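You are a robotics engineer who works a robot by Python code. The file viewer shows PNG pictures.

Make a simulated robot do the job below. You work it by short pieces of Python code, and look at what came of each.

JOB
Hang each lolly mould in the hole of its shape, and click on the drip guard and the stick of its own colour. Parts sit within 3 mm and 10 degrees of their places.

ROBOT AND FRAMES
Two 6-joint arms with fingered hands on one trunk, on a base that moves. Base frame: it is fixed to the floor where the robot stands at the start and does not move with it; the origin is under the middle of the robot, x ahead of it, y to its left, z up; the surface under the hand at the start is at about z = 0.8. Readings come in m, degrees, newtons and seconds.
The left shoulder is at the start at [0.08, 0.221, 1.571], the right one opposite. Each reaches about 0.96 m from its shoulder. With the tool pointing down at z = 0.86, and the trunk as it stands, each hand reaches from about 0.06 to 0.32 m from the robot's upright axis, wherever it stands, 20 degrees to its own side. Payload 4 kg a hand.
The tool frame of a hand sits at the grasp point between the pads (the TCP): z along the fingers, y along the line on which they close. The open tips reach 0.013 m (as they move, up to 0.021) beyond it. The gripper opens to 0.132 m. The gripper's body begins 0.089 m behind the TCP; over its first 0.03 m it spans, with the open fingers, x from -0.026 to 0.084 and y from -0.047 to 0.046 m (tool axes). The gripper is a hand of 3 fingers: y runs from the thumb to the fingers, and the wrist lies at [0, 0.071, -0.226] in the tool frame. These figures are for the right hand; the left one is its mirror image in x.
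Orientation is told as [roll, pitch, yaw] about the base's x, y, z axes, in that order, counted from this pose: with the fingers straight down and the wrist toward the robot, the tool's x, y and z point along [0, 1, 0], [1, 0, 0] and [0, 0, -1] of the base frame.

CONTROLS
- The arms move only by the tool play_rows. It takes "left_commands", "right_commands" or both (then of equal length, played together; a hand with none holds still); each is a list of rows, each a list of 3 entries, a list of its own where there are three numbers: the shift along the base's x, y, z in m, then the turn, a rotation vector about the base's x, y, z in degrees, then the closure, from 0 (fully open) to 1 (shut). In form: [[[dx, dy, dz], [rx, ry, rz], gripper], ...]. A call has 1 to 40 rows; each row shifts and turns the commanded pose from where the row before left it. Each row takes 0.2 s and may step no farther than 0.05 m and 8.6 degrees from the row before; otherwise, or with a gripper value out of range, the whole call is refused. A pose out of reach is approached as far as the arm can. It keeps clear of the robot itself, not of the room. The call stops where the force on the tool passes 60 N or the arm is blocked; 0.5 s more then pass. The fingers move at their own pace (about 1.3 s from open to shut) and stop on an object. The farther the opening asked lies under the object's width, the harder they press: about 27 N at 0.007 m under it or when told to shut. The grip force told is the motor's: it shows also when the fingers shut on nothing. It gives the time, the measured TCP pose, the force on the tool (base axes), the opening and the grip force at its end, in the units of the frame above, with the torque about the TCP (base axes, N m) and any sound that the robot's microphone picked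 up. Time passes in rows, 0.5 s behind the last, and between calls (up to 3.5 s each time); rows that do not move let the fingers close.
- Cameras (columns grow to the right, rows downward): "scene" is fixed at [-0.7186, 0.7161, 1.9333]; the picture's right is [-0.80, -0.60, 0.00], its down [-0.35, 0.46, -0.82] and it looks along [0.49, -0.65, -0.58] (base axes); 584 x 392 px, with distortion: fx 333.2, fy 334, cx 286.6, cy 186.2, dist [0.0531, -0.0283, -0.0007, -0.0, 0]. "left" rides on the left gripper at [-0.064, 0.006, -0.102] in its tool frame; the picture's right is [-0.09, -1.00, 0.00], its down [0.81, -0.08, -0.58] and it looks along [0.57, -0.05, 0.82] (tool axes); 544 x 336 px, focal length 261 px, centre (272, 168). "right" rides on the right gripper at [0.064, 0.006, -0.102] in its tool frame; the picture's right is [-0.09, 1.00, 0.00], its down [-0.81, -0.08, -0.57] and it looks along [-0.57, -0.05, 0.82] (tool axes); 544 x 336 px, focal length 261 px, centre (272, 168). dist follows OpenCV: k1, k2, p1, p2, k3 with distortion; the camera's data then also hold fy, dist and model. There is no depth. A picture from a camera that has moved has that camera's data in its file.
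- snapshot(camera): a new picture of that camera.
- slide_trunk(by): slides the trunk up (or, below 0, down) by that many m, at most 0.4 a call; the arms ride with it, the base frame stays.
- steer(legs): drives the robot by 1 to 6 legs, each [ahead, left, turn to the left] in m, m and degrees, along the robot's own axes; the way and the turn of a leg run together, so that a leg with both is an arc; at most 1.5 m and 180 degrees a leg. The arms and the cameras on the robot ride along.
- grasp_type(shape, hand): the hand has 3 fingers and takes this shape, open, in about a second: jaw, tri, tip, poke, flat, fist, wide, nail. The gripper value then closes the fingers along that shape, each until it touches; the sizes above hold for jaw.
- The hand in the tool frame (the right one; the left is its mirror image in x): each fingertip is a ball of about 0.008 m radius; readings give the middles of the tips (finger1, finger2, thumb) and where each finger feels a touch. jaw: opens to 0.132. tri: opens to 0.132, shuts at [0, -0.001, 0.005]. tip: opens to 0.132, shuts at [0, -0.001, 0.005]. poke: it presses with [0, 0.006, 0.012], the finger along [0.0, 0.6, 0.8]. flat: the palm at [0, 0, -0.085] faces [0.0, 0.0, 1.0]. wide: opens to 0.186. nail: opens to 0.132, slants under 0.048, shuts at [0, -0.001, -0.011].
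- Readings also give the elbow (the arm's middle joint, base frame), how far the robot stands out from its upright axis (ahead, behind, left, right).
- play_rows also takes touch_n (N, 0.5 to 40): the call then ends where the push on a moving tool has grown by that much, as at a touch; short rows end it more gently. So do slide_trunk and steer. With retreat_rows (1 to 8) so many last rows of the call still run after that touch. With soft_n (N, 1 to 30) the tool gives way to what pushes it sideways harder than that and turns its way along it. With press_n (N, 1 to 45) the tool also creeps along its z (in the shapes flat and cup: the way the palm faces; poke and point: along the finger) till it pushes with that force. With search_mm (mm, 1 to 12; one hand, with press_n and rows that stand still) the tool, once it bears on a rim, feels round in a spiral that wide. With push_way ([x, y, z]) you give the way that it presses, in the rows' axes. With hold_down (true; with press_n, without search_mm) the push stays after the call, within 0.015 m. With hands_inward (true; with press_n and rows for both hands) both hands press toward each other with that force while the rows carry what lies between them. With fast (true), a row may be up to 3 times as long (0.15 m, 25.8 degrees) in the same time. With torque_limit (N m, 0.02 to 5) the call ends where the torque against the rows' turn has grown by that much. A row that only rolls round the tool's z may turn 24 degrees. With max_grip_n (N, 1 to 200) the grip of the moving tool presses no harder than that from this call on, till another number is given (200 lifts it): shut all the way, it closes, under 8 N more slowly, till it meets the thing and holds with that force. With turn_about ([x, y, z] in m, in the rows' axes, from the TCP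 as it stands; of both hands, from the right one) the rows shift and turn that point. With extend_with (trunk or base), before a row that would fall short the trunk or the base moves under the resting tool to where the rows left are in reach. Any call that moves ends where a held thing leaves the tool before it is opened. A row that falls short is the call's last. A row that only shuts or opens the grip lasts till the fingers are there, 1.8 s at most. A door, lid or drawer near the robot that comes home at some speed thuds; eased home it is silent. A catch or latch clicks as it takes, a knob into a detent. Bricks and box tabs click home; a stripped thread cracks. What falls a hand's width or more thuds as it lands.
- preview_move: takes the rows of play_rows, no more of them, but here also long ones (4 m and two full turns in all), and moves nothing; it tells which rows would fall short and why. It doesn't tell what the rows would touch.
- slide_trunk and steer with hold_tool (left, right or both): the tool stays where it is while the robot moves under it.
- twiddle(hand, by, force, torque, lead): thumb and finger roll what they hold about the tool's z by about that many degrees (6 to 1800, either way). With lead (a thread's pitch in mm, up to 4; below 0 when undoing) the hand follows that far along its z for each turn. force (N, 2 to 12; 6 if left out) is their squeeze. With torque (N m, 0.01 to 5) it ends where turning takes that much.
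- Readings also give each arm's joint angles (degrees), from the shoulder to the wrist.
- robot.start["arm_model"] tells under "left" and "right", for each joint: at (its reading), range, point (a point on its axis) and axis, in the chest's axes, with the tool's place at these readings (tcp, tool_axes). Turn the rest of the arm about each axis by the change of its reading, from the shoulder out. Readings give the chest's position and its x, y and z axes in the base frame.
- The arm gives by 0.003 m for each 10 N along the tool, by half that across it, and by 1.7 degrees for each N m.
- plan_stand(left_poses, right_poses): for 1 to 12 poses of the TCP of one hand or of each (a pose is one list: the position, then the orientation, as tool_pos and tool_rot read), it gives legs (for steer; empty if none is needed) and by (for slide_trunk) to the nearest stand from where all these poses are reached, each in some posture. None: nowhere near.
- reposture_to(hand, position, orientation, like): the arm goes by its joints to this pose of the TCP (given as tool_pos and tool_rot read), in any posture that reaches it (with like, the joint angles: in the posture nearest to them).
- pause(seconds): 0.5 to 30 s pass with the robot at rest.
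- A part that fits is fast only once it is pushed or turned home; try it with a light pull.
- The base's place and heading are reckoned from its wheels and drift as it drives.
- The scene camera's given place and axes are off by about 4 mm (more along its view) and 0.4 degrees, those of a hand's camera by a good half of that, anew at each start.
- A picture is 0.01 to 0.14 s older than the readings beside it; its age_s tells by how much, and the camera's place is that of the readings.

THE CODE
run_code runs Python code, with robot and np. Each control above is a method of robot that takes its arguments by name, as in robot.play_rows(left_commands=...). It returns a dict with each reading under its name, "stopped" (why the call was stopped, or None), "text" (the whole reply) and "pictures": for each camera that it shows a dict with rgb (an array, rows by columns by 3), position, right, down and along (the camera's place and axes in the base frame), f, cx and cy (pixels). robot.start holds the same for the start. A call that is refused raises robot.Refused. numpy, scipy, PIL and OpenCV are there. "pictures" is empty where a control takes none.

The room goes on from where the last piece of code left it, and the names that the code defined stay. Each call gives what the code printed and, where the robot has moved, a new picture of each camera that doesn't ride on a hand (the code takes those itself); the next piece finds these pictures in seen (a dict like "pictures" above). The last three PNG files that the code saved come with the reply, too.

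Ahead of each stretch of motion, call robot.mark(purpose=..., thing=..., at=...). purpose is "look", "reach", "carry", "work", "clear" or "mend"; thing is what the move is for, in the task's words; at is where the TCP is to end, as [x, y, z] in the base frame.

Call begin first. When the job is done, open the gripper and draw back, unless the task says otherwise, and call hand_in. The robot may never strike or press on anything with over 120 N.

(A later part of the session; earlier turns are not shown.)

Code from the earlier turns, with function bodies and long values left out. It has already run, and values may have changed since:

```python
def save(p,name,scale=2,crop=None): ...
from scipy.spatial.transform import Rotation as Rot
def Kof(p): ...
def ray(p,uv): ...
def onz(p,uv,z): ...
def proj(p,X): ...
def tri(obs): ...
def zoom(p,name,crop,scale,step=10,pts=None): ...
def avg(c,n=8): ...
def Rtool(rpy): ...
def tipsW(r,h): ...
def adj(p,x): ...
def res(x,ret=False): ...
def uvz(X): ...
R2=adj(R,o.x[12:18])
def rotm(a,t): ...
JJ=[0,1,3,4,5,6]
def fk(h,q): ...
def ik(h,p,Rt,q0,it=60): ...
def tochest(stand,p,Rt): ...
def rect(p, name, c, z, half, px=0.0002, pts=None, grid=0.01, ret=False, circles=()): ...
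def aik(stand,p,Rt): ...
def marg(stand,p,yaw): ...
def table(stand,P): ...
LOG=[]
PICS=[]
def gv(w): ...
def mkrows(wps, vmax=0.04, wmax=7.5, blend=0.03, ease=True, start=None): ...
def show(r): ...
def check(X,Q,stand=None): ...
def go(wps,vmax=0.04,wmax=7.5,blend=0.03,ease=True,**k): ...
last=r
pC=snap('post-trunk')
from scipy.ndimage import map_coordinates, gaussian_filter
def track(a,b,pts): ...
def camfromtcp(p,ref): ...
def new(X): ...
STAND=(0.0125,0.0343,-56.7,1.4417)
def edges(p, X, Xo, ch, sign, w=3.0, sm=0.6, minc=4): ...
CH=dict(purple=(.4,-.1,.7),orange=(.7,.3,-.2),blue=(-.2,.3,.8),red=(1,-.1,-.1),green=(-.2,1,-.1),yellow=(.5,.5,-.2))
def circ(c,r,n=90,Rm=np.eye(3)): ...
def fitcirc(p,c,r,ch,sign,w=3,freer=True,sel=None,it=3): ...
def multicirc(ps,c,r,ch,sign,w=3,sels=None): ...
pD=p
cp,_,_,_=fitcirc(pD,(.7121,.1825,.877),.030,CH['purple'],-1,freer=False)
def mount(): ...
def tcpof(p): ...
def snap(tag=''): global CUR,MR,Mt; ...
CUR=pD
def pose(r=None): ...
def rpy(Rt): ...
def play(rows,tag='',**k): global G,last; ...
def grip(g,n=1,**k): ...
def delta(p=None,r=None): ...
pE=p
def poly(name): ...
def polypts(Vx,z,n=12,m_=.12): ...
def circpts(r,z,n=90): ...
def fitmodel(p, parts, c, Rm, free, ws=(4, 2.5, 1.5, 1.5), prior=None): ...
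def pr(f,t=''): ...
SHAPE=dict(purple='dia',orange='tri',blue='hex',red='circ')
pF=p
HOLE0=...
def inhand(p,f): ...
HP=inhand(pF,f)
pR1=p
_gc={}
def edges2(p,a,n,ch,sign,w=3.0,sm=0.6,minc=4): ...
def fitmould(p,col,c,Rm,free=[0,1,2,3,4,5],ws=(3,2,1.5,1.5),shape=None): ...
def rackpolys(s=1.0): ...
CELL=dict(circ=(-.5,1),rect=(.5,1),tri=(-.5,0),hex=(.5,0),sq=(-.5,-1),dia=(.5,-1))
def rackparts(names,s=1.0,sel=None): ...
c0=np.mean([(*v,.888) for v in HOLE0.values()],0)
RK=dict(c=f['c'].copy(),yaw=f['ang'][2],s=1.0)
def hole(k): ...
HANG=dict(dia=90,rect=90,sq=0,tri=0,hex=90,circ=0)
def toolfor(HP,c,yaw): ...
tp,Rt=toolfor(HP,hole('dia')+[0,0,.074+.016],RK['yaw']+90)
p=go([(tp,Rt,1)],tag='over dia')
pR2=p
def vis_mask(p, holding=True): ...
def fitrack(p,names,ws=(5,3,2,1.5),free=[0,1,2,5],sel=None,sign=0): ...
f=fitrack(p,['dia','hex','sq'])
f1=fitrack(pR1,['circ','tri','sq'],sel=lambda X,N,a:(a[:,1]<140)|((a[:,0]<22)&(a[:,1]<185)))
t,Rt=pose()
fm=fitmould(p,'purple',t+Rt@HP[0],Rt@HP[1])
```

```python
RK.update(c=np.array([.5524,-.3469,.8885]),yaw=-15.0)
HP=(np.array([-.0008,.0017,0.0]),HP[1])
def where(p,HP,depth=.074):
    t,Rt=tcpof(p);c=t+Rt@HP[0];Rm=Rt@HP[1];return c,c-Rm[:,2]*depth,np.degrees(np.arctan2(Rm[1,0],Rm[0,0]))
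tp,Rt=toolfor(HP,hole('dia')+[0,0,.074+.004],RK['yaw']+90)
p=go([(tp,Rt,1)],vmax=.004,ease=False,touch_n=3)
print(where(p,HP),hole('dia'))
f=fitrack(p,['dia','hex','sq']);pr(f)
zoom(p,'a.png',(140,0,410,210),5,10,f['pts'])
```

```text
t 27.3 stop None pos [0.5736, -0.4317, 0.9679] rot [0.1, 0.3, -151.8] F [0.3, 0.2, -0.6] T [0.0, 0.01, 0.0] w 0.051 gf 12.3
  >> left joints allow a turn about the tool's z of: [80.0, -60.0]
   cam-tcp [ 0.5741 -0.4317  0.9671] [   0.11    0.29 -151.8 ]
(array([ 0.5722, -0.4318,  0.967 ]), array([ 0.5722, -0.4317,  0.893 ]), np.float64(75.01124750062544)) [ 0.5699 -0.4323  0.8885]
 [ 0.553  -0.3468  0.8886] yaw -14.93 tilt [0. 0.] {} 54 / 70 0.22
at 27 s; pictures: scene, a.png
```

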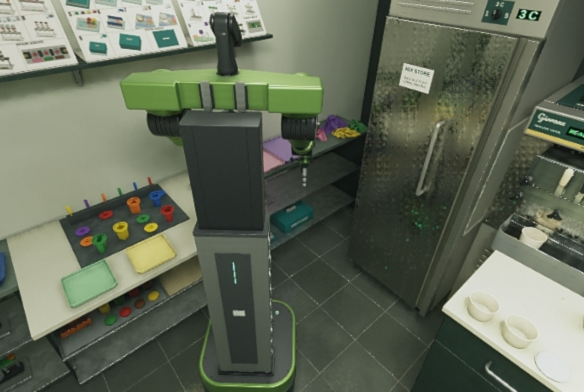

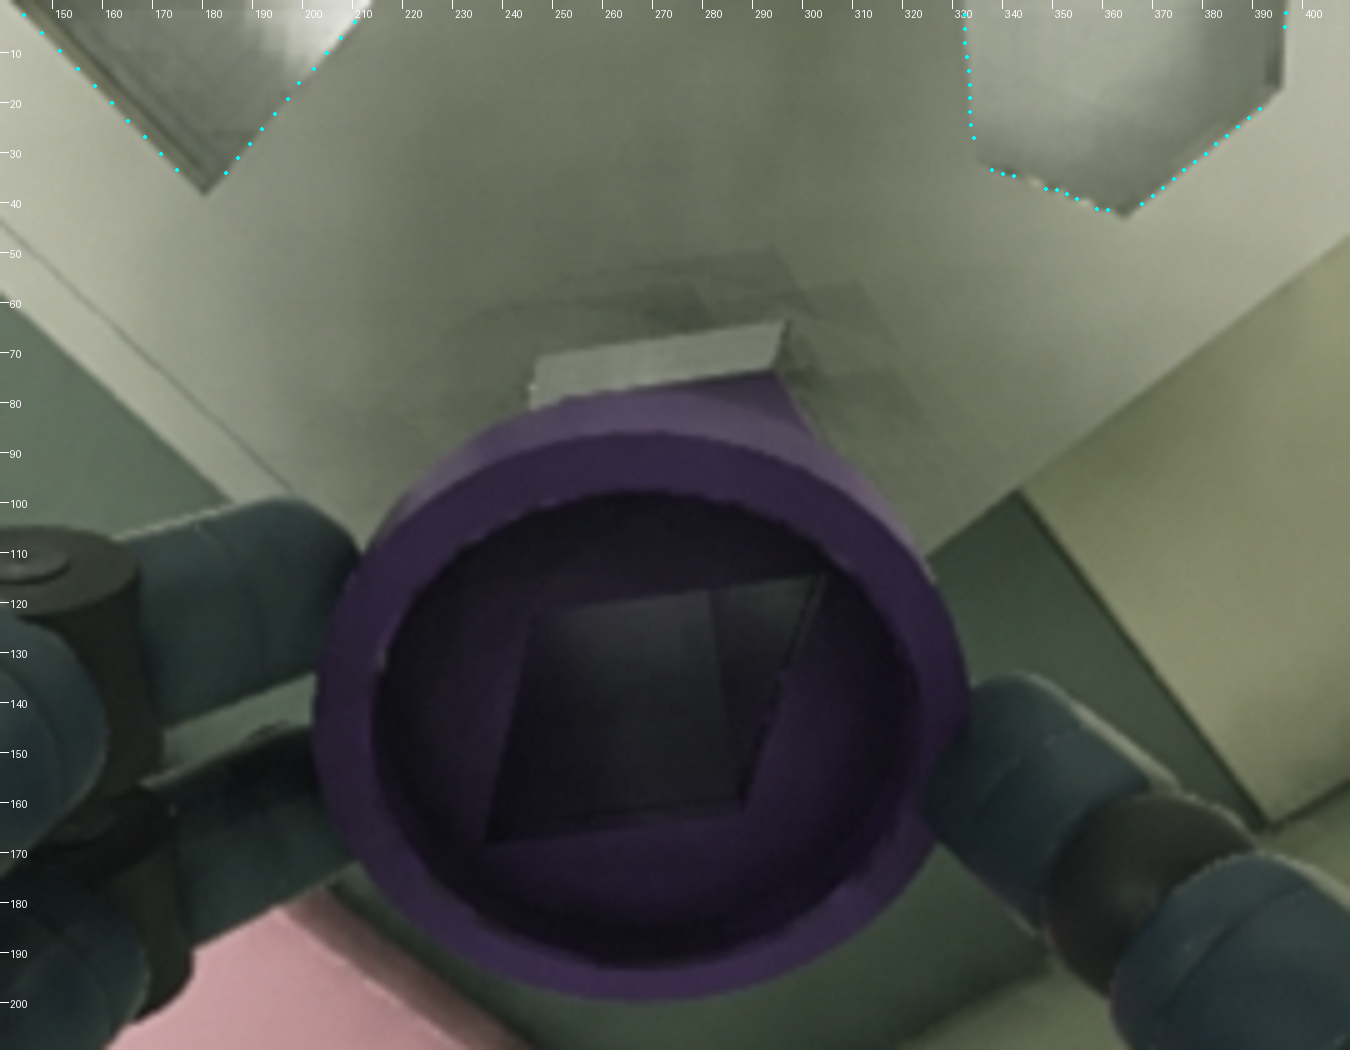

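```python
def q_of(t,Rt): return aik(STAND,t,Rt)[0]
seq=[pC,pD,pE,pF,pR1,pR2,p]
tg=[((.7137,.1823,.925),Rtool([0,0,-90])),((cp[0],cp[1],.8775),Rtool([0,0,-90])),((.7121,.1829,.8782),Rtool([0,0,-90])),((.635,-.19,.99),Rtool([0,0,-146])),(np.array([.5712,-.4321,.9762]),Rtool([.1998,.2637,-151.84])),(tp,Rt)]
for a,b,(t_,R_) in zip(seq[:-1],seq[1:],tg):
    qa=q_of(*tcpof(a));qb=q_of(*tcpof(b));qt=q_of(t_,R_)
    print('move',(qt-qa).round(2),'err',(qb-qt).round(2),'xyz',((tcpof(b)[0]-t_)*1000).round(1))
for a in seq:
    print(((a['tcp0']-tcpof(a)[0])*1000).round(1),np.degrees(Rot.from_matrix(a['Rt0']@tcpof(a)[1].T).as_rotvec()).round(2))
for r in LOG[1:]:
    q=np.array(r['left_joint angles'])[JJ];print(q,(q-q_of(np.array(r['left_tool_pos']),Rtool(r['left_tool_rot']))).round(2),r['chest position'],r['chest axes'][2],r['robot x, y, heading'],r['trunk travel left (down, up)'])
```

```text
move [  0.21  -2.16 -13.86   2.98  11.88  11.62] err [ 0.32 -0.24  0.49  0.32  0.07 -0.32] xyz [-1.3  1.5  0.6]
move [-0.27 -0.83 -6.97  0.38  5.71  5.23] err [-0.27  0.48 -0.59 -0.22 -0.28 -0.07] xyz [ 1.8 -1.4  0.7]
move [ 0.3  -0.48  0.69  0.22  0.21 -0.03] err [-0.03 -0.42  0.62 -0.13  0.09  0.02] xyz [-1.6  0.2  0.4]
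move [-46.2    2.68  15.31   0.14  -8.01 -19.08] err [-0.04  0.03  0.19  0.16 -0.43 -0.07] xyz [-1.6 -0.3  1. ]
move [-20.68  24.18 -42.05  -0.82   4.86  22.74] err [-0.08  0.1  -0.8  -0.13  0.83  0.77] xyz [ 1.1 -2.1 -3.4]
move [ 0.12 -0.1  -0.82  0.28  0.4   0.28] err [ 0.21  0.19 -0.26 -0.02  0.11 -0.16] xyz [2.3 0.5 0.5]
[-0.8  1.1 -0.2] [0.18 0.07 0.12]
[-0.3 -0.7  0.2] [-0.02 -0.09 -0.04]
[-0.3 -0.5 -0.7] [-0.08 -0.07  0.01]
[ 1.3 -1.1 -1.2] [-0.05 -0.03 -0.06]
[ 0.9 -0.6  0.5] [-0.09 -0.04 -0.08]
[1.5 0.4 1.2] [-0.    0.08  0.04]
[-0.5  0.   0.8] [ 0.02 -0.   -0.  ]
[  59.6   14.3   93.   -40.5 -101.1 -103.3] [ 0.08 -0.38  1.13 -0.   -0.25 -0.39] [0.0162, 0.0356, 1.4417] [0.0021, -0.0017, 1.0] [0.0125, 0.0343, -56.7] [-0.694, 0.146]
[ 59.   13.8  85.5 -40.2 -95.7 -98. ] [-0.02 -0.54  1.34  0.08 -0.36 -0.34] [0.0162, 0.0355, 1.4417] [0.0021, -0.0018, 1.0] [0.0125, 0.0343, -56.7] [-0.694, 0.146]
[ 59.2  13.2  86.4 -40.1 -95.3 -97.9] [ 0.   -0.48  1.36  0.12 -0.36 -0.35] [0.0161, 0.0355, 1.4417] [0.0021, -0.0017, 1.0] [0.0125, 0.0343, -56.7] [-0.694, 0.146]
[  12.8   16.1  102.   -40.1 -104.1 -117.1] [-0.32 -0.26  1.14 -0.2  -0.65 -0.13] [0.0165, 0.0339, 1.4423] [0.002, -0.0025, 1.0] [0.0125, 0.0343, -56.7] [-0.694, 0.146]
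[ -7.9  40.   59.8 -40.9 -98.6 -93.8] [-0.39 -0.64  1.7  -0.05 -0.69 -0.18] [0.0152, 0.0328, 1.4427] [0.0018, -0.0033, 1.0] [0.0125, 0.0343, -56.7] [-0.694, 0.146]
[ -7.7  40.1  58.7 -40.8 -98.2 -93.7] [-0.3  -0.48  1.49 -0.11 -0.7  -0.31] [0.0153, 0.0327, 1.4427] [0.0019, -0.0034, 1.0] [0.0125, 0.0343, -56.7] [-0.694, 0.146]
at 27 s; pictures: none, as the robot has not moved
```

```python
RK.update(c=np.array([.5528,-.3469,.8886]),yaw=-14.95)
tp,Rt=toolfor(HP,hole('dia')+[0,0,.074],RK['yaw']+90)
p=go([(tp+[0,0,.001],Rt,1),(tp-[0,0,.025],Rt,1)],vmax=.005,blend=.002,ease=False,touch_n=4)
print(where(p,HP),hole('dia'))
t,Rt=pose();fm=fitmould(p,'purple',t+Rt@HP[0],Rt@HP[1]);pr(fm);print(inhand(p,fm)[0])
f=fitrack(p,['dia','hex','sq']);pr(f)
zoom(p,'a.png',(100,0,440,210),4,10,f['pts'])
```

```text
t 29.2 stop None pos [0.5733, -0.4325, 0.9383] rot [0.0, 0.0, -151.9] F [-0.1, -0.4, -0.6] T [-0.03, 0.03, 0.0] w 0.051 gf 11.9
  >> left joints allow a turn about the tool's z of: [80.0, -40.0]
   cam-tcp [ 0.5722 -0.4312  0.9381] [   0.1    -0.12 -151.84]
(array([ 0.5703, -0.4313,  0.9381]), array([ 0.5698, -0.4314,  0.8641]), np.float64(74.96776197773798)) [ 0.5704 -0.4323  0.8886]
 [ 0.5705 -0.4312  0.9374] yaw 74.64 tilt [0.93 0.87] {'cav': np.float64(0.09), 'in': np.float64(-0.08)} 144 / 163 0.19
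[-0.0008  0.0014  0.0007]
 [ 0.5533 -0.3455  0.8891] yaw -14.96 tilt [0. 0.] {} 53 / 65 0.22
at 29 s; pictures: scene, a.png
```

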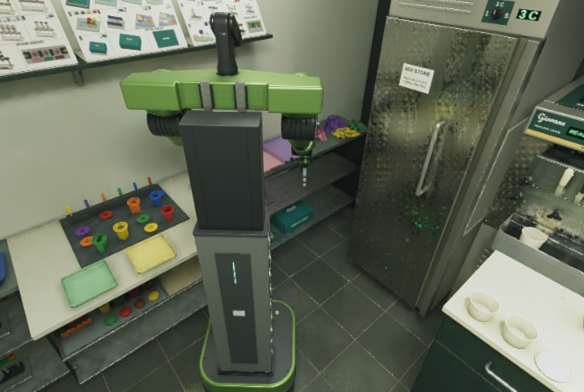

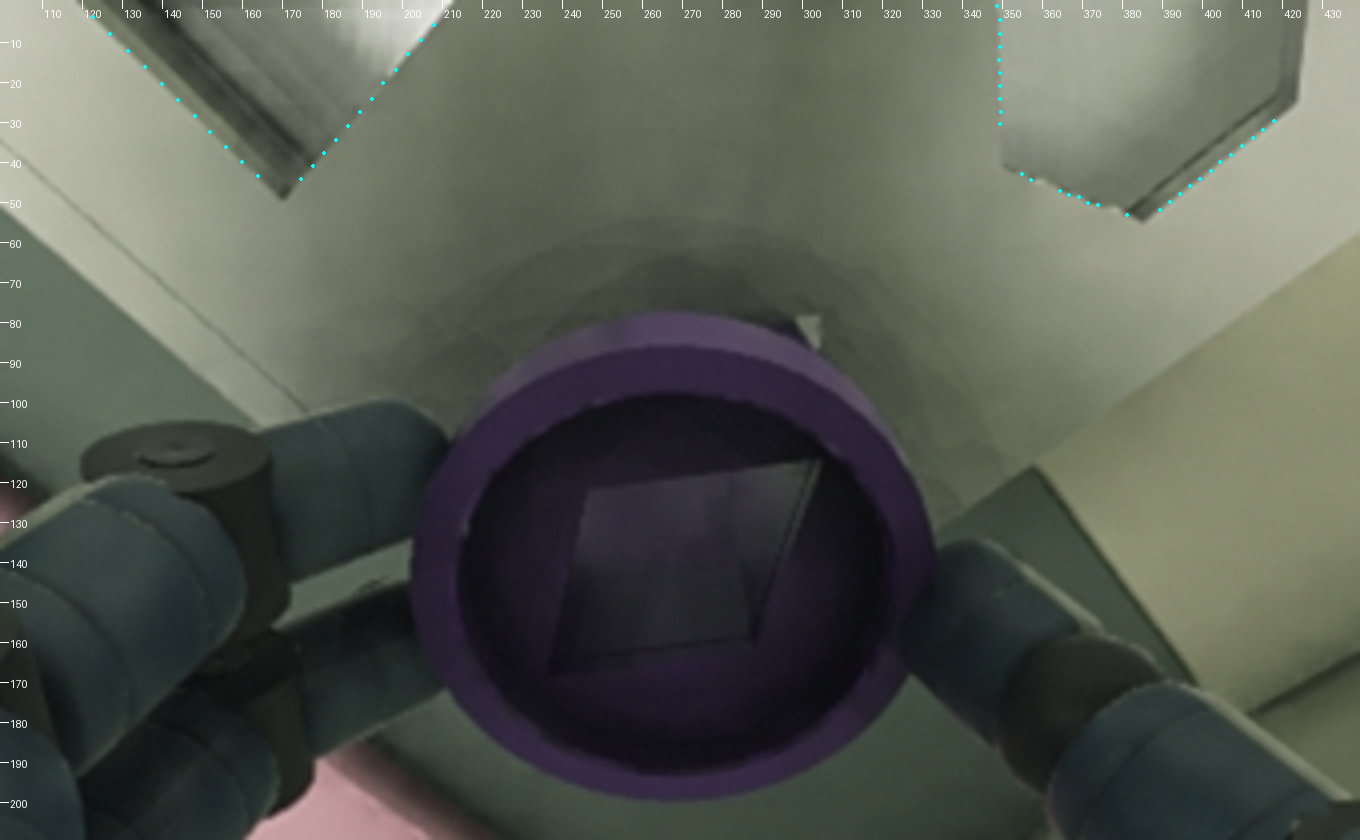

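```python
t,Rt=pose()
p=go([(t+[.0003,.0002,-.030],None,1),(t+[.0003,.0002,-.042],None,1)],vmax=.005,blend=.002,ease=False,touch_n=3)
print(last['text'])
t,Rt=pose();fm=fitmould(p,'purple',t+Rt@HP[0],Rt@HP[1]);pr(fm);print(inhand(p,fm)[0])
f=fitrack(p,['hex','sq']);pr(f)
save(p,'a.png',2.5)
```

```text
t 31.8 stop stopped in row 10 (left hand): the force on the tool changed by as much as was asked; the commanded pose now lies on the row's line, as far along as the tool got pos [0.5722, -0.4318, 0.9024] rot [0.0, -0.1, -151.9] F [-0.5, -0.5, 1.3] T [-0.01, 0.04, 0.01] w 0.0512 gf 12.1
  >> left joints allow a turn about the tool's z of: [80.0, -20.0] | stopped in row 10 (left hand): the force on the tool changed by as much as was asked; the commanded pose now lies on the row's line, as far along as the tool got
   cam-tcp [ 0.5729 -0.4317  0.9014] [  -0.     -0.15 -151.75]
time: 31.8
left_tool_pos: [0.5722, -0.4318, 0.9024]
left_tool_rot: [0.0, -0.1, -151.9]
left_contact_force: [-0.5, -0.5, 1.3]
left_wrist_torque: [-0.01, 0.04, 0.01]
left_width: 0.0512
left_finger_force: 12.1
left_shape: jaw
left_fingertips: [[-0.0122, 0.0327, 0.0046], [0.0126, 0.0331, 0.005], [-0.0003, -0.0341, 0.0043]]
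left_touch: [[-0.0087, 0.0282, 0.0068], [0.0078, 0.0282, 0.0049], [-0.0012, -0.0286, 0.0048]]
left_joint angles: [-7.6, 40.9, 0.0, 46.6, -39.7, -89.4, -86.4]
left_elbow: [0.3602, -0.1522, 1.1831]
right_tool_pos: [0.1324, -0.6341, 0.8552]
right_tool_rot: [0.0, 0.2, -56.6]
right_contact_force: [-0.3, 0.5, 0.3]
right_wrist_torque: [0.03, -0.02, 0.0]
right_width: 0.132
right_finger_force: 0.1
right_shape: jaw
right_fingertips: [[0.012, 0.0739, 0.0043], [-0.0118, 0.0739, 0.0051], [-0.0001, -0.0741, 0.0043]]
right_joint angles: [4.5, 45.1, 0.0, 30.6, -3.2, -115.6, -4.9]
right_elbow: [0.0152, -0.4067, 1.2044]
left joints allow a turn about the tool's z of: [80.0, -20.0]
trunk travel left (down, up): [-0.695, 0.145]
robot x, y, heading: [0.0125, 0.0343, -56.7]
stands out: [0.754, 0.29, 0.301, 0.312]
chest position: [0.0153, 0.0324, 1.4426]
chest axes: [[0.5498, -0.8353, -0.0041], [0.8353, 0.5498, 0.0004], [0.0019, -0.0036, 1.0]]
stopped in row 10 (left hand): the force on the tool changed by as much as was asked; the commanded pose now lies on the row's line, as far along as the tool got
 [ 0.5716 -0.4316  0.9006] yaw 75.53 tilt [1.27 0.73] {'cav': np.float64(0.16), 'in': np.float64(-0.09)} 125 / 146 0.2
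[-0.0007  0.0011  0.0008]
 [ 0.553  -0.3464  0.8882] yaw -14.89 tilt [0. 0.] {} 46 / 63 0.21
at 32 s; pictures: scene, a.png
```

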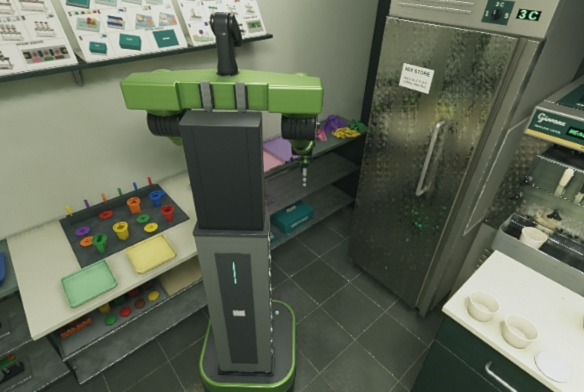

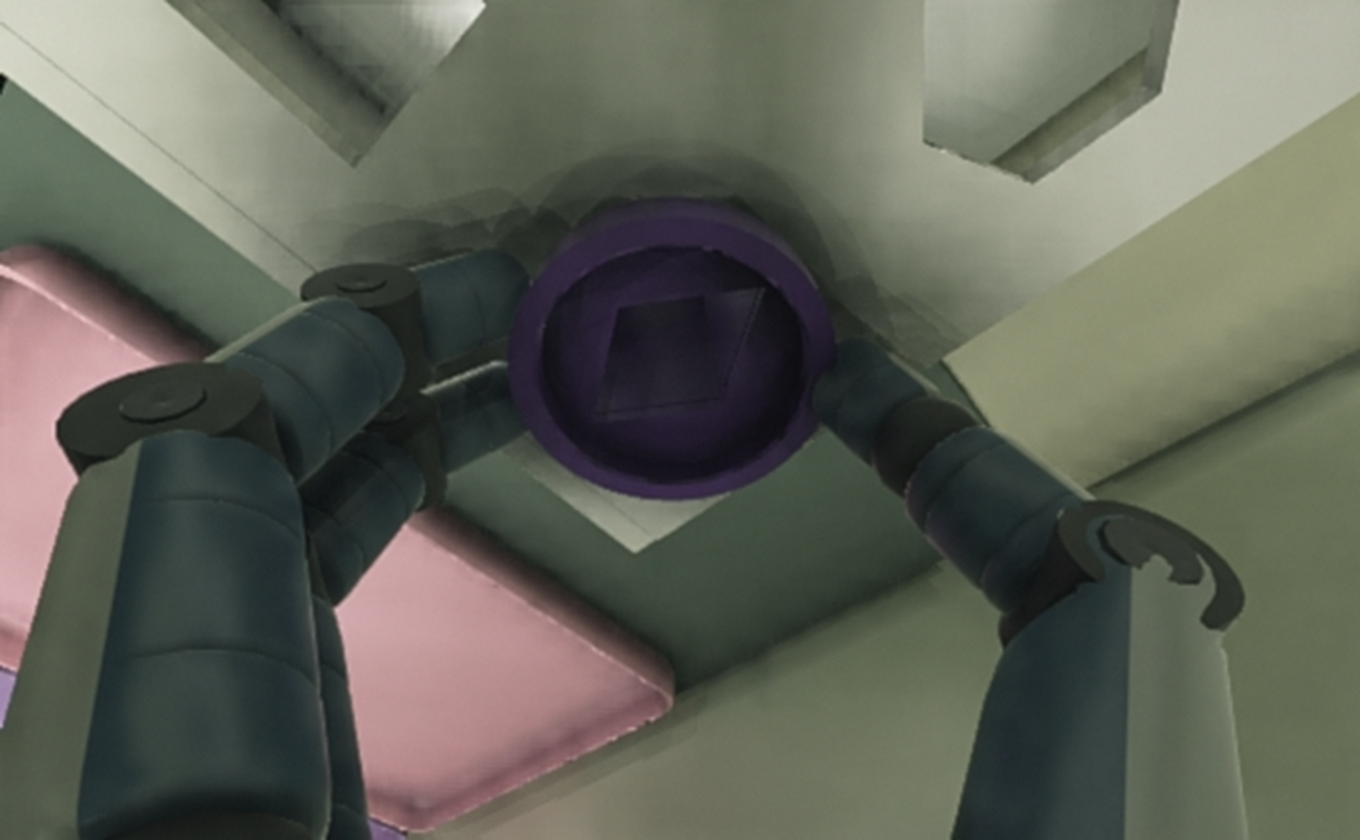

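```python
robot.mark(purpose='clear',thing='purple lolly mould',at=[.573,-.432,.95])
p=play([[[0,0,.0005],[0,0,0],gv(.060)],[[0,0,.0005],[0,0,0],gv(.070)]],tag='released purple')
fm=fitmould(p,'purple',hole('dia')+[0,0,.011],75);pr(fm)
f=fitrack(p,['hex','sq']);pr(f)
zoom(p,'a.png',(100,0,440,240),4,10,fm['pts'])
Y=onz(pC,[(21.5,10.8),(44.5,21),(55.5,7.5)],.872);print(Y,np.linalg.norm(np.diff(Y,axis=0),axis=1),np.degrees(np.arctan2(*np.diff(Y,axis=0)[:,1::-1].T)))
cb,_,_,_=fitcirc(pC,new((.656,.010,.878)),.03,CH['blue'],-1,8,freer=False);print(cb,np.degrees(np.arctan2(*(Y-cb)[:,1::-1].T)),np.linalg.norm((Y-cb)[:,:2],axis=1))
```

```text
t 33.6 stop None pos [0.5724, -0.4308, 0.9036] rot [0.0, 0.0, -151.9] F [-1.2, -0.2, 0.5] T [0.02, -0.02, -0.01] w 0.0688 gf 0.0
  >> left joints allow a turn about the tool's z of: [80.0, -30.0]
   cam-tcp [ 0.5724 -0.4306  0.9043] [  -0.03   -0.07 -151.79]
 [ 0.5706 -0.4319  0.8981] yaw 73.80 tilt [-0.36  0.68] {'cav': np.float64(-0.02), 'in': np.float64(-0.29)} 136 / 158 0.26
 [ 0.5531 -0.3462  0.8898] yaw -14.91 tilt [0. 0.] {} 44 / 66 0.17
[[ 0.6679 -0.0323  0.872 ]
 [ 0.6741 -0.0164  0.872 ]
 [ 0.6632 -0.0032  0.872 ]] [0.0171 0.017 ] [ 69.0504 129.5774]
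[ 0.6571 -0.02    0.878 ] [-48.82    12.0286  69.9525] [0.0165 0.0173 0.0178]
at 34 s; pictures: scene, a.png
```

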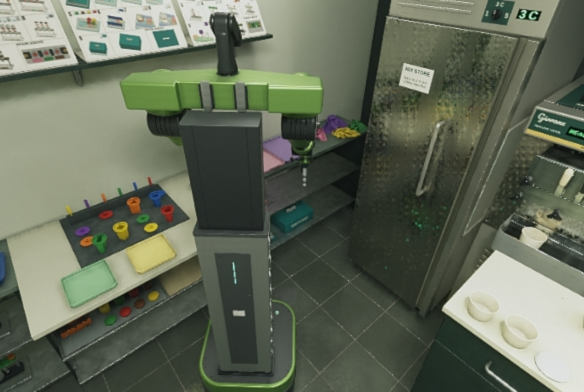

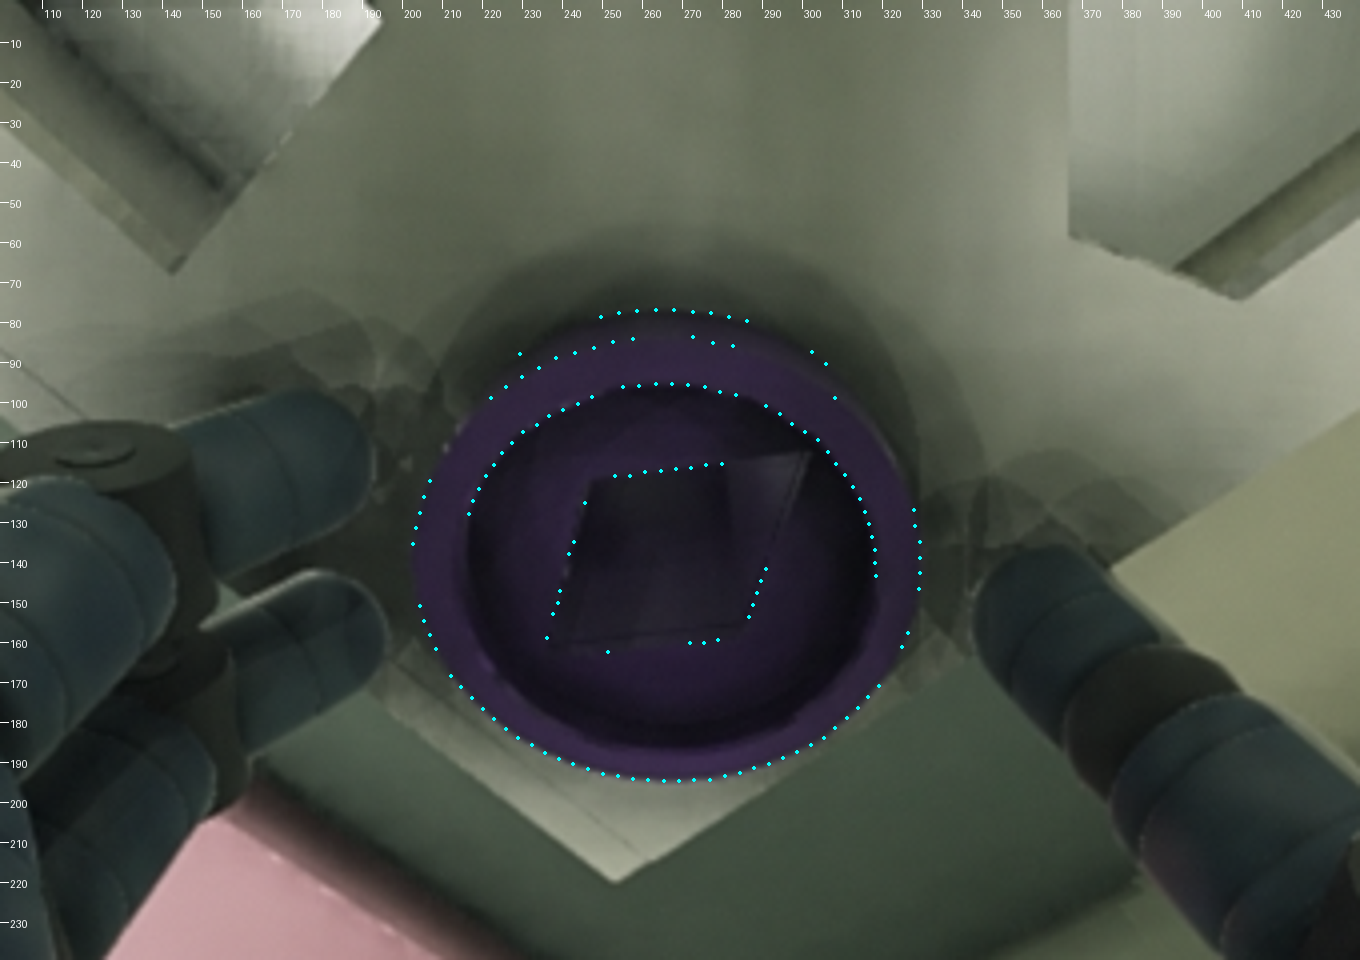

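```python
GOFF=np.array([-.0008,.0017,0])
def gtarget(c,yaw,z): 
    t=np.array(c)-Rtool([0,0,yaw])@GOFF;t[2]=z;return t
robot.mark(purpose='reach',thing='blue lolly mould',at=[cb[0],cb[1],.878])
t=pose()[0];tg_=gtarget(cb,-155,.922)
p=go([((t[0],t[1],.95),None,gv(.072)),((tg_[0],tg_[1],.95),-155,gv(.082)),(tg_,-155,gv(.082))],blend=.03,tag='hover blue')
fm=fitmould(p,'blue',cb,10,[0,1,2,5],ws=(6,4,2,1.5));pr(fm)
zoom(p,'a.png',(0,0,544,336),2.5,20,fm['pts'])
```

```text
t 36.9 stop None pos [0.6597, -0.0186, 0.9218] rot [0.3, 0.2, -155.1] F [0.3, -0.6, 0.5] T [-0.01, -0.01, -0.02] w 0.0803 gf 0.1
  >> left joints allow a turn about the tool's z of: [30.0, -60.0]
   cam-tcp [ 0.6606 -0.019   0.9213] [   0.22    0.12 -155.05]
 [ 0.658  -0.0167  0.8771] yaw 8.58 tilt [0. 0.] {'cav': np.float64(0.28), 'in': np.float64(0.09)} 199 / 200 0.16
at 37 s; pictures: scene, a.png
```

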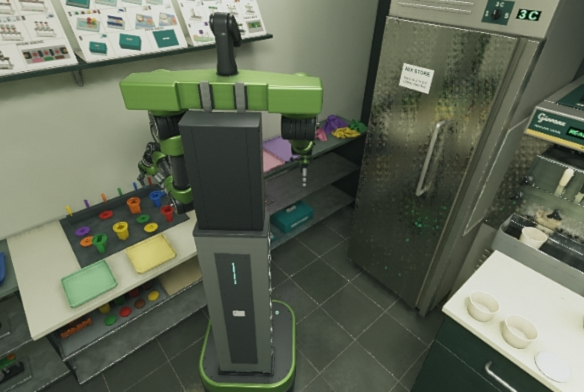

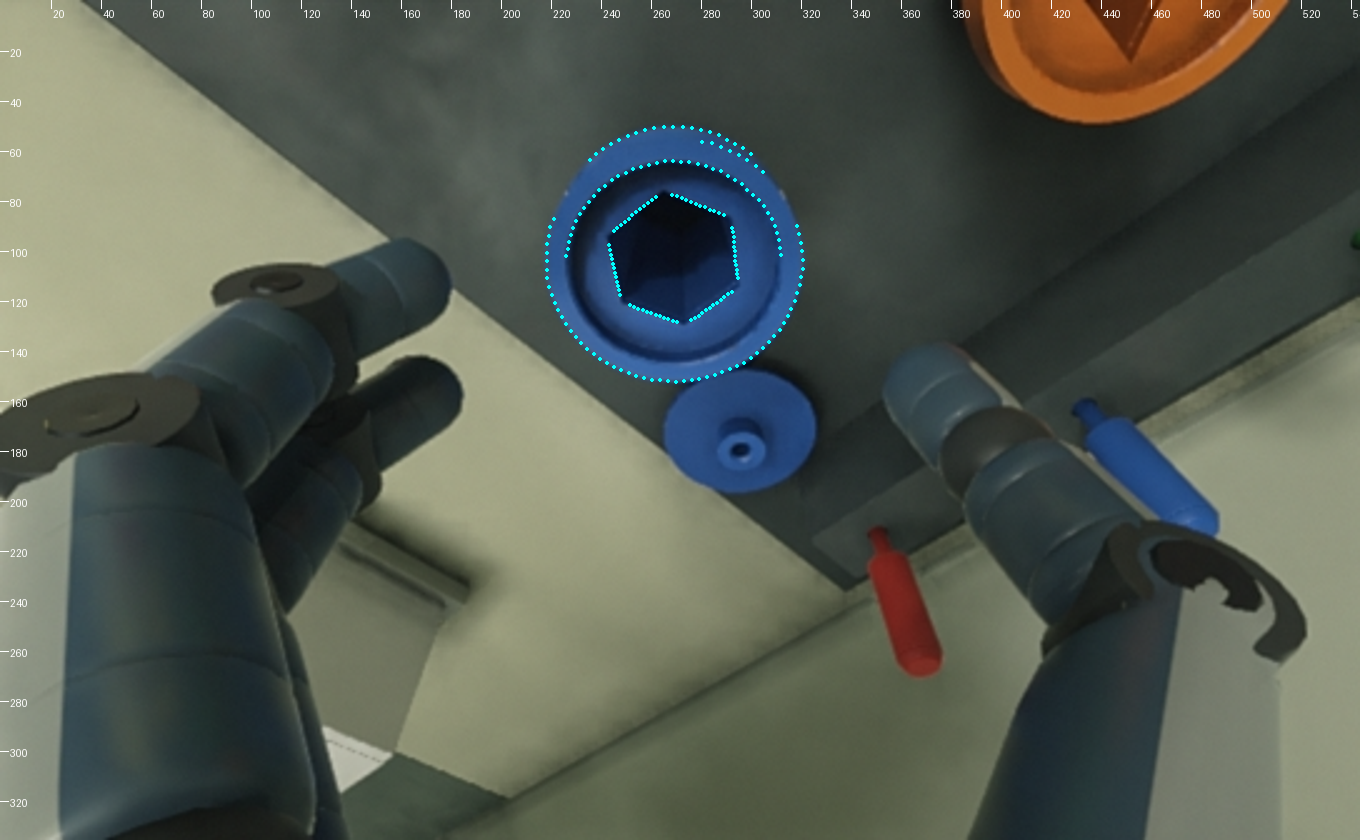

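```python
def pickmould(col,fm,yaw):
    global HP
    tg_=gtarget(fm['c'],yaw,.8783)
    p=go([(tg_,yaw,gv(.072))],vmax=.018)
    f=fitmould(p,col,fm['c'],fm['R'],[0,1,2,5]);pr(f);e=inhand(p,f)[0];print('in hand before',e)
    t,Rt=pose();d=Rt@(e-GOFF);d[2]=0 if abs(d[2])<.0012 else d[2]*.7
    if np.linalg.norm(d)<.001:d*=0
    p=play([[(d*.8).tolist(),[0,0,0],gv(.066)],[[0,0,0],[0,0,0],1.0]],max_grip_n=12,tag='grip '+col)
    t,Rt=pose();f=fitmould(p,col,t+Rt@np.r_[GOFF[:2],e[2]],f['R'],ws=(5,3,2,1.5,1.5));pr(f);HP=inhand(p,f);print('in hand',HP[0],np.degrees(HP[1][:2,2]),last['left_touch'])
    zoom(p,'a.png',(120,30,420,250),4,20,f['pts']);return f
f=pickmould('blue',fm,-156)
```

```text
t 38.6 stop None pos [0.6599, -0.0198, 0.8783] rot [-0.1, 0.0, -155.9] F [0.8, -0.5, 0.6] T [0.0, 0.05, -0.05] w 0.0721 gf 0.0
  >> left joints allow a turn about the tool's z of: [30.0, -70.0]
   cam-tcp [ 0.659  -0.0197  0.8782] [   0.04    0.12 -156.03]
 [ 0.6572 -0.0169  0.8773] yaw 8.78 tilt [0. 0.] {'cav': np.float64(0.33), 'in': np.float64(0.17)} 185 / 196 0.17
in hand before [-0.0033  0.0005  0.0009]
t 40.2 stop None pos [0.6605, -0.0167, 0.8782] rot [0.0, 0.1, -155.9] F [-0.2, -0.6, 0.8] T [0.02, -0.01, 0.02] w 0.0517 gf 12.4
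  >> left joints allow a turn about the tool's z of: [30.0, -70.0]
   cam-tcp [ 0.6593 -0.0167  0.8789] [   0.03    0.09 -156.04]
 [ 0.6565 -0.0171  0.8787] yaw 8.75 tilt [-0.7 -0.4] {'cav': np.float64(0.34), 'in': np.float64(0.24)} 191 / 198 0.19
in hand [-0.0008  0.0027  0.0002] [0.1101 0.7056] [[-0.0092, 0.03, 0.0056], [0.0091, 0.0294, 0.0051], [-0.0004, -0.0269, 0.0034]]
at 40 s; pictures: scene, a.png
```

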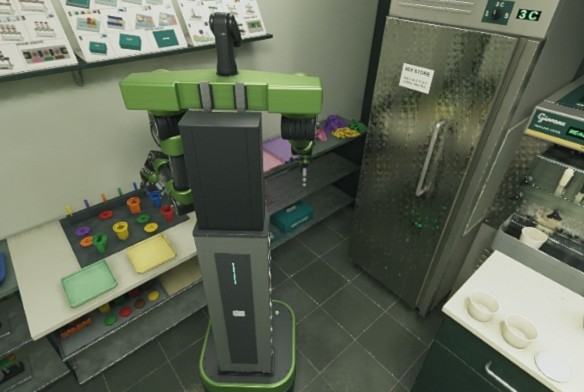

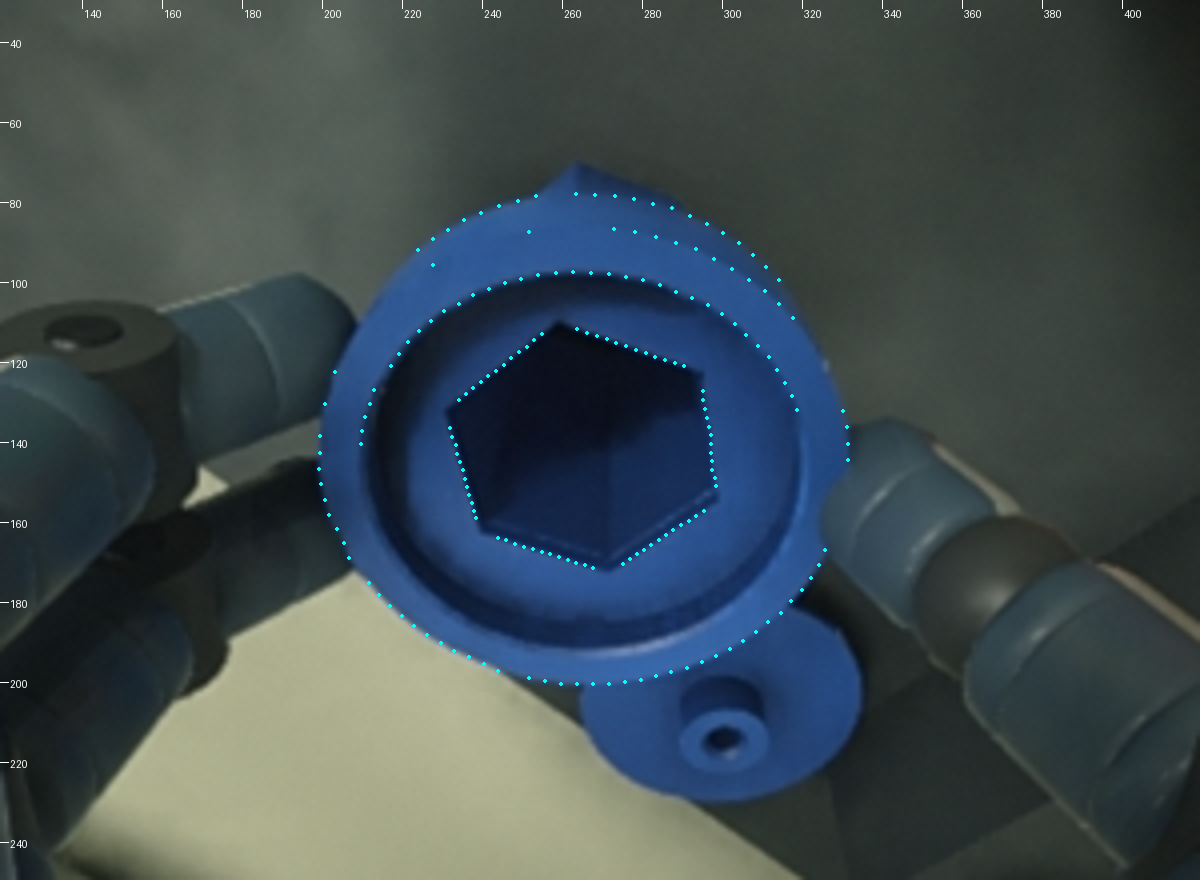

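```python
FOOT=dict(h=.074,off=.0008)
def fitmould(p,col,c,Rm,free=[0,1,2,3,4,5],ws=(3,2,1.5,1.5),shape=None,foot=None):
    ch=CH[col];sh=shape or SHAPE[col]
    if np.isscalar(Rm): Rm=rotm([0,0,1],np.radians(Rm))
    dd=lambda X,N:((p['position']-X)*N).sum(1)
    parts=[(*circpts(.030,0),ch,0,None,lambda X,N,a:(dd(X,N)>0.015)|(dd(X,N)<-0.002)),(*circpts(.030,-.011),ch,0,None,lambda X,N,a:dd(X,N)>0.015),(*circpts(.0252,0),ch,1,'in',lambda X,N,a:dd(X,N)>-0.02),(*polypts(poly(sh),-.007,12 if sh!='circ' else 3),ch,1,'cav',None)]
    if foot:
        X,N,T=polypts(poly(sh),-FOOT['h'],16 if sh!='circ' else 5,.05);X=X+N*FOOT['off']
        def sel(Xw,Nw,a):
            Y=onz(p,a,c[2]-.011).reshape(-1,3);return (dd(Xw,Nw)>.005)&(np.linalg.norm(Y[:,:2]-np.array(c)[:2],axis=1)>.0312)
        parts.append((X,N,T,ch,0,'foot' if foot=='free' else None,sel))
    return fitmodel(p,parts,c,Rm,free,ws)
pre_blue=PICS[-2]
for q,col,c,y in ((pE,'purple',(.712,.183,.8786),135.7),(pD,'orange',(.7005,.0771,.8775),80.3),(pC,'orange',(.7005,.0771,.8772),80.3),(pre_blue,'blue',(.6572,-.0169,.8773),8.8)):
    pr(fitmould(q,col,np.array(c),y,[0,1,2,5],foot='free'),col)
f=fitmould(CUR,'blue',f['c'],f['R'],foot=True);pr(f)
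```

```text
purple [0.712  0.183  0.8785] yaw 135.67 tilt [0. 0.] {'cav': np.float64(0.05), 'foot': np.float64(-0.72), 'in': np.float64(0.16)} 183 / 190 0.16
orange [0.7005 0.0773 0.8772] yaw 81.35 tilt [0. 0.] {'cav': np.float64(-0.2), 'foot': np.float64(-0.51), 'in': np.float64(0.18)} 174 / 182 0.16
orange [0.7005 0.0772 0.8776] yaw 81.13 tilt [0. 0.] {'cav': np.float64(-0.36), 'foot': np.float64(-0.51), 'in': np.float64(0.02)} 186 / 195 0.16
blue [ 0.6572 -0.0169  0.8773] yaw 8.87 tilt [0. 0.] {'cav': np.float64(0.33), 'foot': np.float64(-0.46), 'in': np.float64(0.17)} 193 / 204 0.17
 [ 0.6565 -0.0172  0.8784] yaw 8.83 tilt [-0.76  0.22] {'cav': np.float64(0.32), 'in': np.float64(0.19)} 211 / 216 0.21
at 40 s; pictures: none, as the robot has not moved
```

```python
FOOT['off']=.0003
f=fitmould(CUR,'blue',f['c'],f['R'],foot=True);pr(f);HP=inhand(CUR,f)
SYM=dict(dia=180,rect=180,sq=90,tri=120,hex=60,circ=22.5)
def placeyaw(HP,sh,want=-150):
    best=None
    for k in range(-20,21):
        y=RK['yaw']+HANG[sh]+k*SYM[sh];ty=rpy(toolfor(HP,[0,0,0],y)[1])[2];d=abs((ty-want+180)%360-180)
        if best is None or d<best[0]-1e-6: best=(d,y)
    return best[1]
def measure(p,col,names,upd=True):
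    global HP
    t,Rt=tcpof(p);fm=fitmould(p,col,t+Rt@HP[0],Rt@HP[1],foot=True,ws=(2,1.5,1.5));pr(fm,'mould')
    h=inhand(p,fm);print('   in hand',h[0],'foot',h[0]-h[1][:,2]*.074,'was',HP[0]-HP[1][:,2]*.074)
    fr=fitrack(p,names,ws=(4,2.5,1.5,1.5));pr(fr,'rack')
    sh=SHAPE[col];H=fr['c']+fr['R']@np.r_[np.array(CELL[sh])*.078,0]
    foot=fm['c']-fm['R'][:,2]*.074;print('   foot-hole',((foot-H)*1000).round(1),'by HP',((where(p,HP)[1]-H)*1000).round(1),'hole',H,'nominal',hole(sh))
    zoom(p,'a.png',(60,0,480,230),3.3,20,np.vstack([fm['pts'],fr['pts']]))
    return fm,fr,H
def carrymould(col,via=None,want=-150,zc=.985):
    sh=SHAPE[col];y=placeyaw(HP,sh,want);H=hole(sh)
    tp,Rt=toolfor(HP,H+[0,0,.074+.009],y);print('place at',tp,rpy(Rt))
    robot.mark(purpose='carry',thing=col+' lolly mould',at=[tp[0],tp[1],.901])
    t,Ra=pose();y0=rpy(Ra)[2]
    wps=[((t[0],t[1],.93),None,1),((t[0],t[1],zc-.005),via if via is not None else y0,1),((tp[0],tp[1],zc+.012),Rt,1),(tp,Rt,1)]
    return go(wps,blend=.02,tag='over '+sh),y
p,yp=carrymould('blue')
fm,fr,H=measure(p,'blue',['hex','tri','rect','sq'])
```

```text
[ 0.6565 -0.0171  0.8786] yaw 8.80 tilt [-0.48 -0.12] {'cav': np.float64(0.33), 'in': np.float64(0.23)} 212 / 218 0.2
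place at [ 0.5932 -0.3563  0.9718] [  -0.0523   -0.3998 -149.7873]
t 43.6 stop None pos [0.5931, -0.3543, 0.9732] rot [-0.3, -0.6, -149.7] F [-0.4, 0.0, 0.1] T [0.01, 0.01, 0.0] w 0.0513 gf 12.2
  >> left joints allow a turn about the tool's z of: [70.0, -20.0]
   cam-tcp [ 0.5936 -0.3553  0.9723] [  -0.27   -0.67 -149.77]
mould [ 0.5914 -0.3562  0.9715] yaw 15.16 tilt [0.17 0.14] {'cav': np.float64(0.35), 'in': np.float64(-0.08)} 171 / 194 0.21
   in hand [-0.0004  0.0024  0.0008] foot [0.     0.0018 0.0748] was [-0.0007  0.0022  0.0743]
rack [ 0.5531 -0.3464  0.8885] yaw -15.13 tilt [0. 0.] {} 87 / 98 0.19
   foot-hole [0.4 0.2 9. ] by HP [-0.3  0.6  9.6] hole [ 0.5907 -0.3565  0.8885] nominal [ 0.5905 -0.357   0.8886]
at 44 s; pictures: scene, a.png
```

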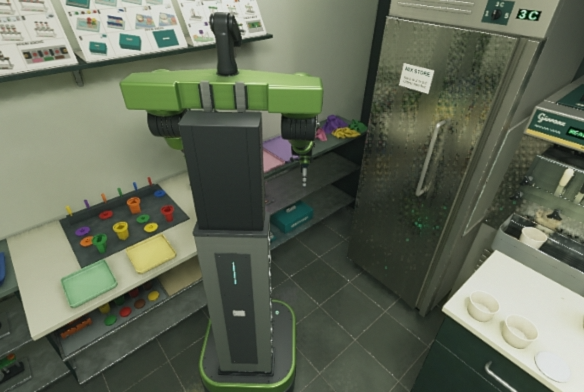

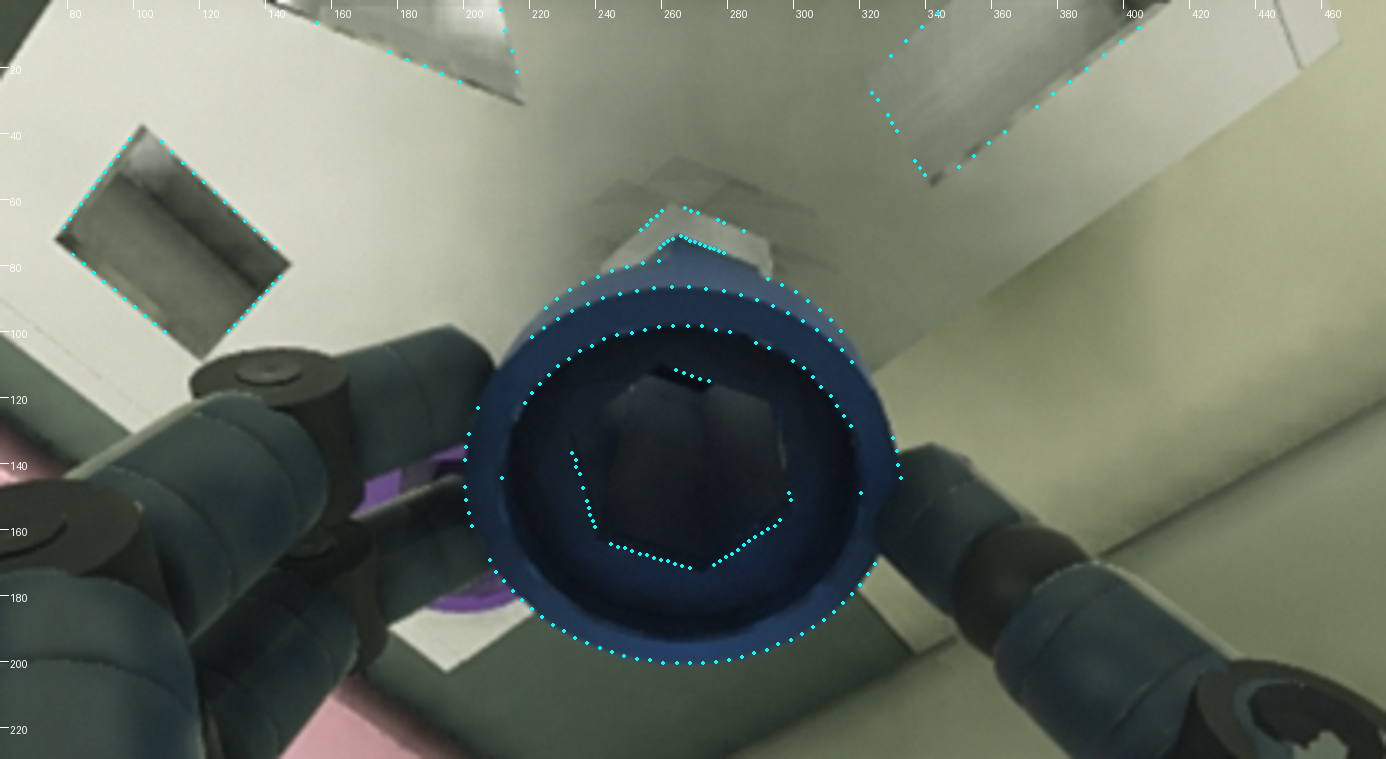

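```python
def insertmould(col,fm,H,y,names):
    t,Ra=pose();a=where(CUR,HP);foot=(fm['c']-fm['R'][:,2]*.074+a[1])/2;top=(fm['c']+a[0])/2
    e=H-(foot*.7+top*.3);e[2]=0;dy=(y-fm['ang'][2]+180)%360-180;Rb=rotm([0,0,1],np.radians(dy if abs(dy)>.4 else 0))@Ra
    if np.linalg.norm(e)<.0005:e*=0
    print('corr',e*1000,dy)
    p=go([(t+e-[0,0,.006],Rb,1),(np.r_[(t+e)[:2],.897],Rb,1)],vmax=.005,blend=.002,ease=False,touch_n=3)
    t,Rt=pose();f=fitmould(p,col,t+Rt@HP[0],Rt@HP[1]);pr(f);print('in hand',inhand(p,f)[0])
    save(p,'a.png',2.5);return p
p=insertmould('blue',fm,H,yp,None)
```

```text
corr [-0. -0.  0.] -0.11012146977577686
t 47.4 stop stopped in row 16 (left hand): the force on the tool changed by as much as was asked; the commanded pose now lies on the row's line, as far along as the tool got pos [0.5927, -0.3564, 0.9021] rot [-0.2, -0.5, -149.7] F [0.7, 0.0, -0.2] T [0.01, -0.03, 0.01] w 0.0515 gf 12.1
  >> left joints allow a turn about the tool's z of: [70.0, -50.0] | stopped in row 16 (left hand): the force on the tool changed by as much as was asked; the commanded pose now lies on the row's line, as far along as the tool got
   cam-tcp [ 0.592  -0.3554  0.903 ] [  -0.25   -0.47 -149.74]
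 [ 0.5898 -0.3561  0.9023] yaw 15.10 tilt [-0.04  0.25] {'cav': np.float64(0.45), 'in': np.float64(-0.11)} 124 / 157 0.2
in hand [-0.0005  0.0023  0.0007]
at 47 s; pictures: scene, a.png
```

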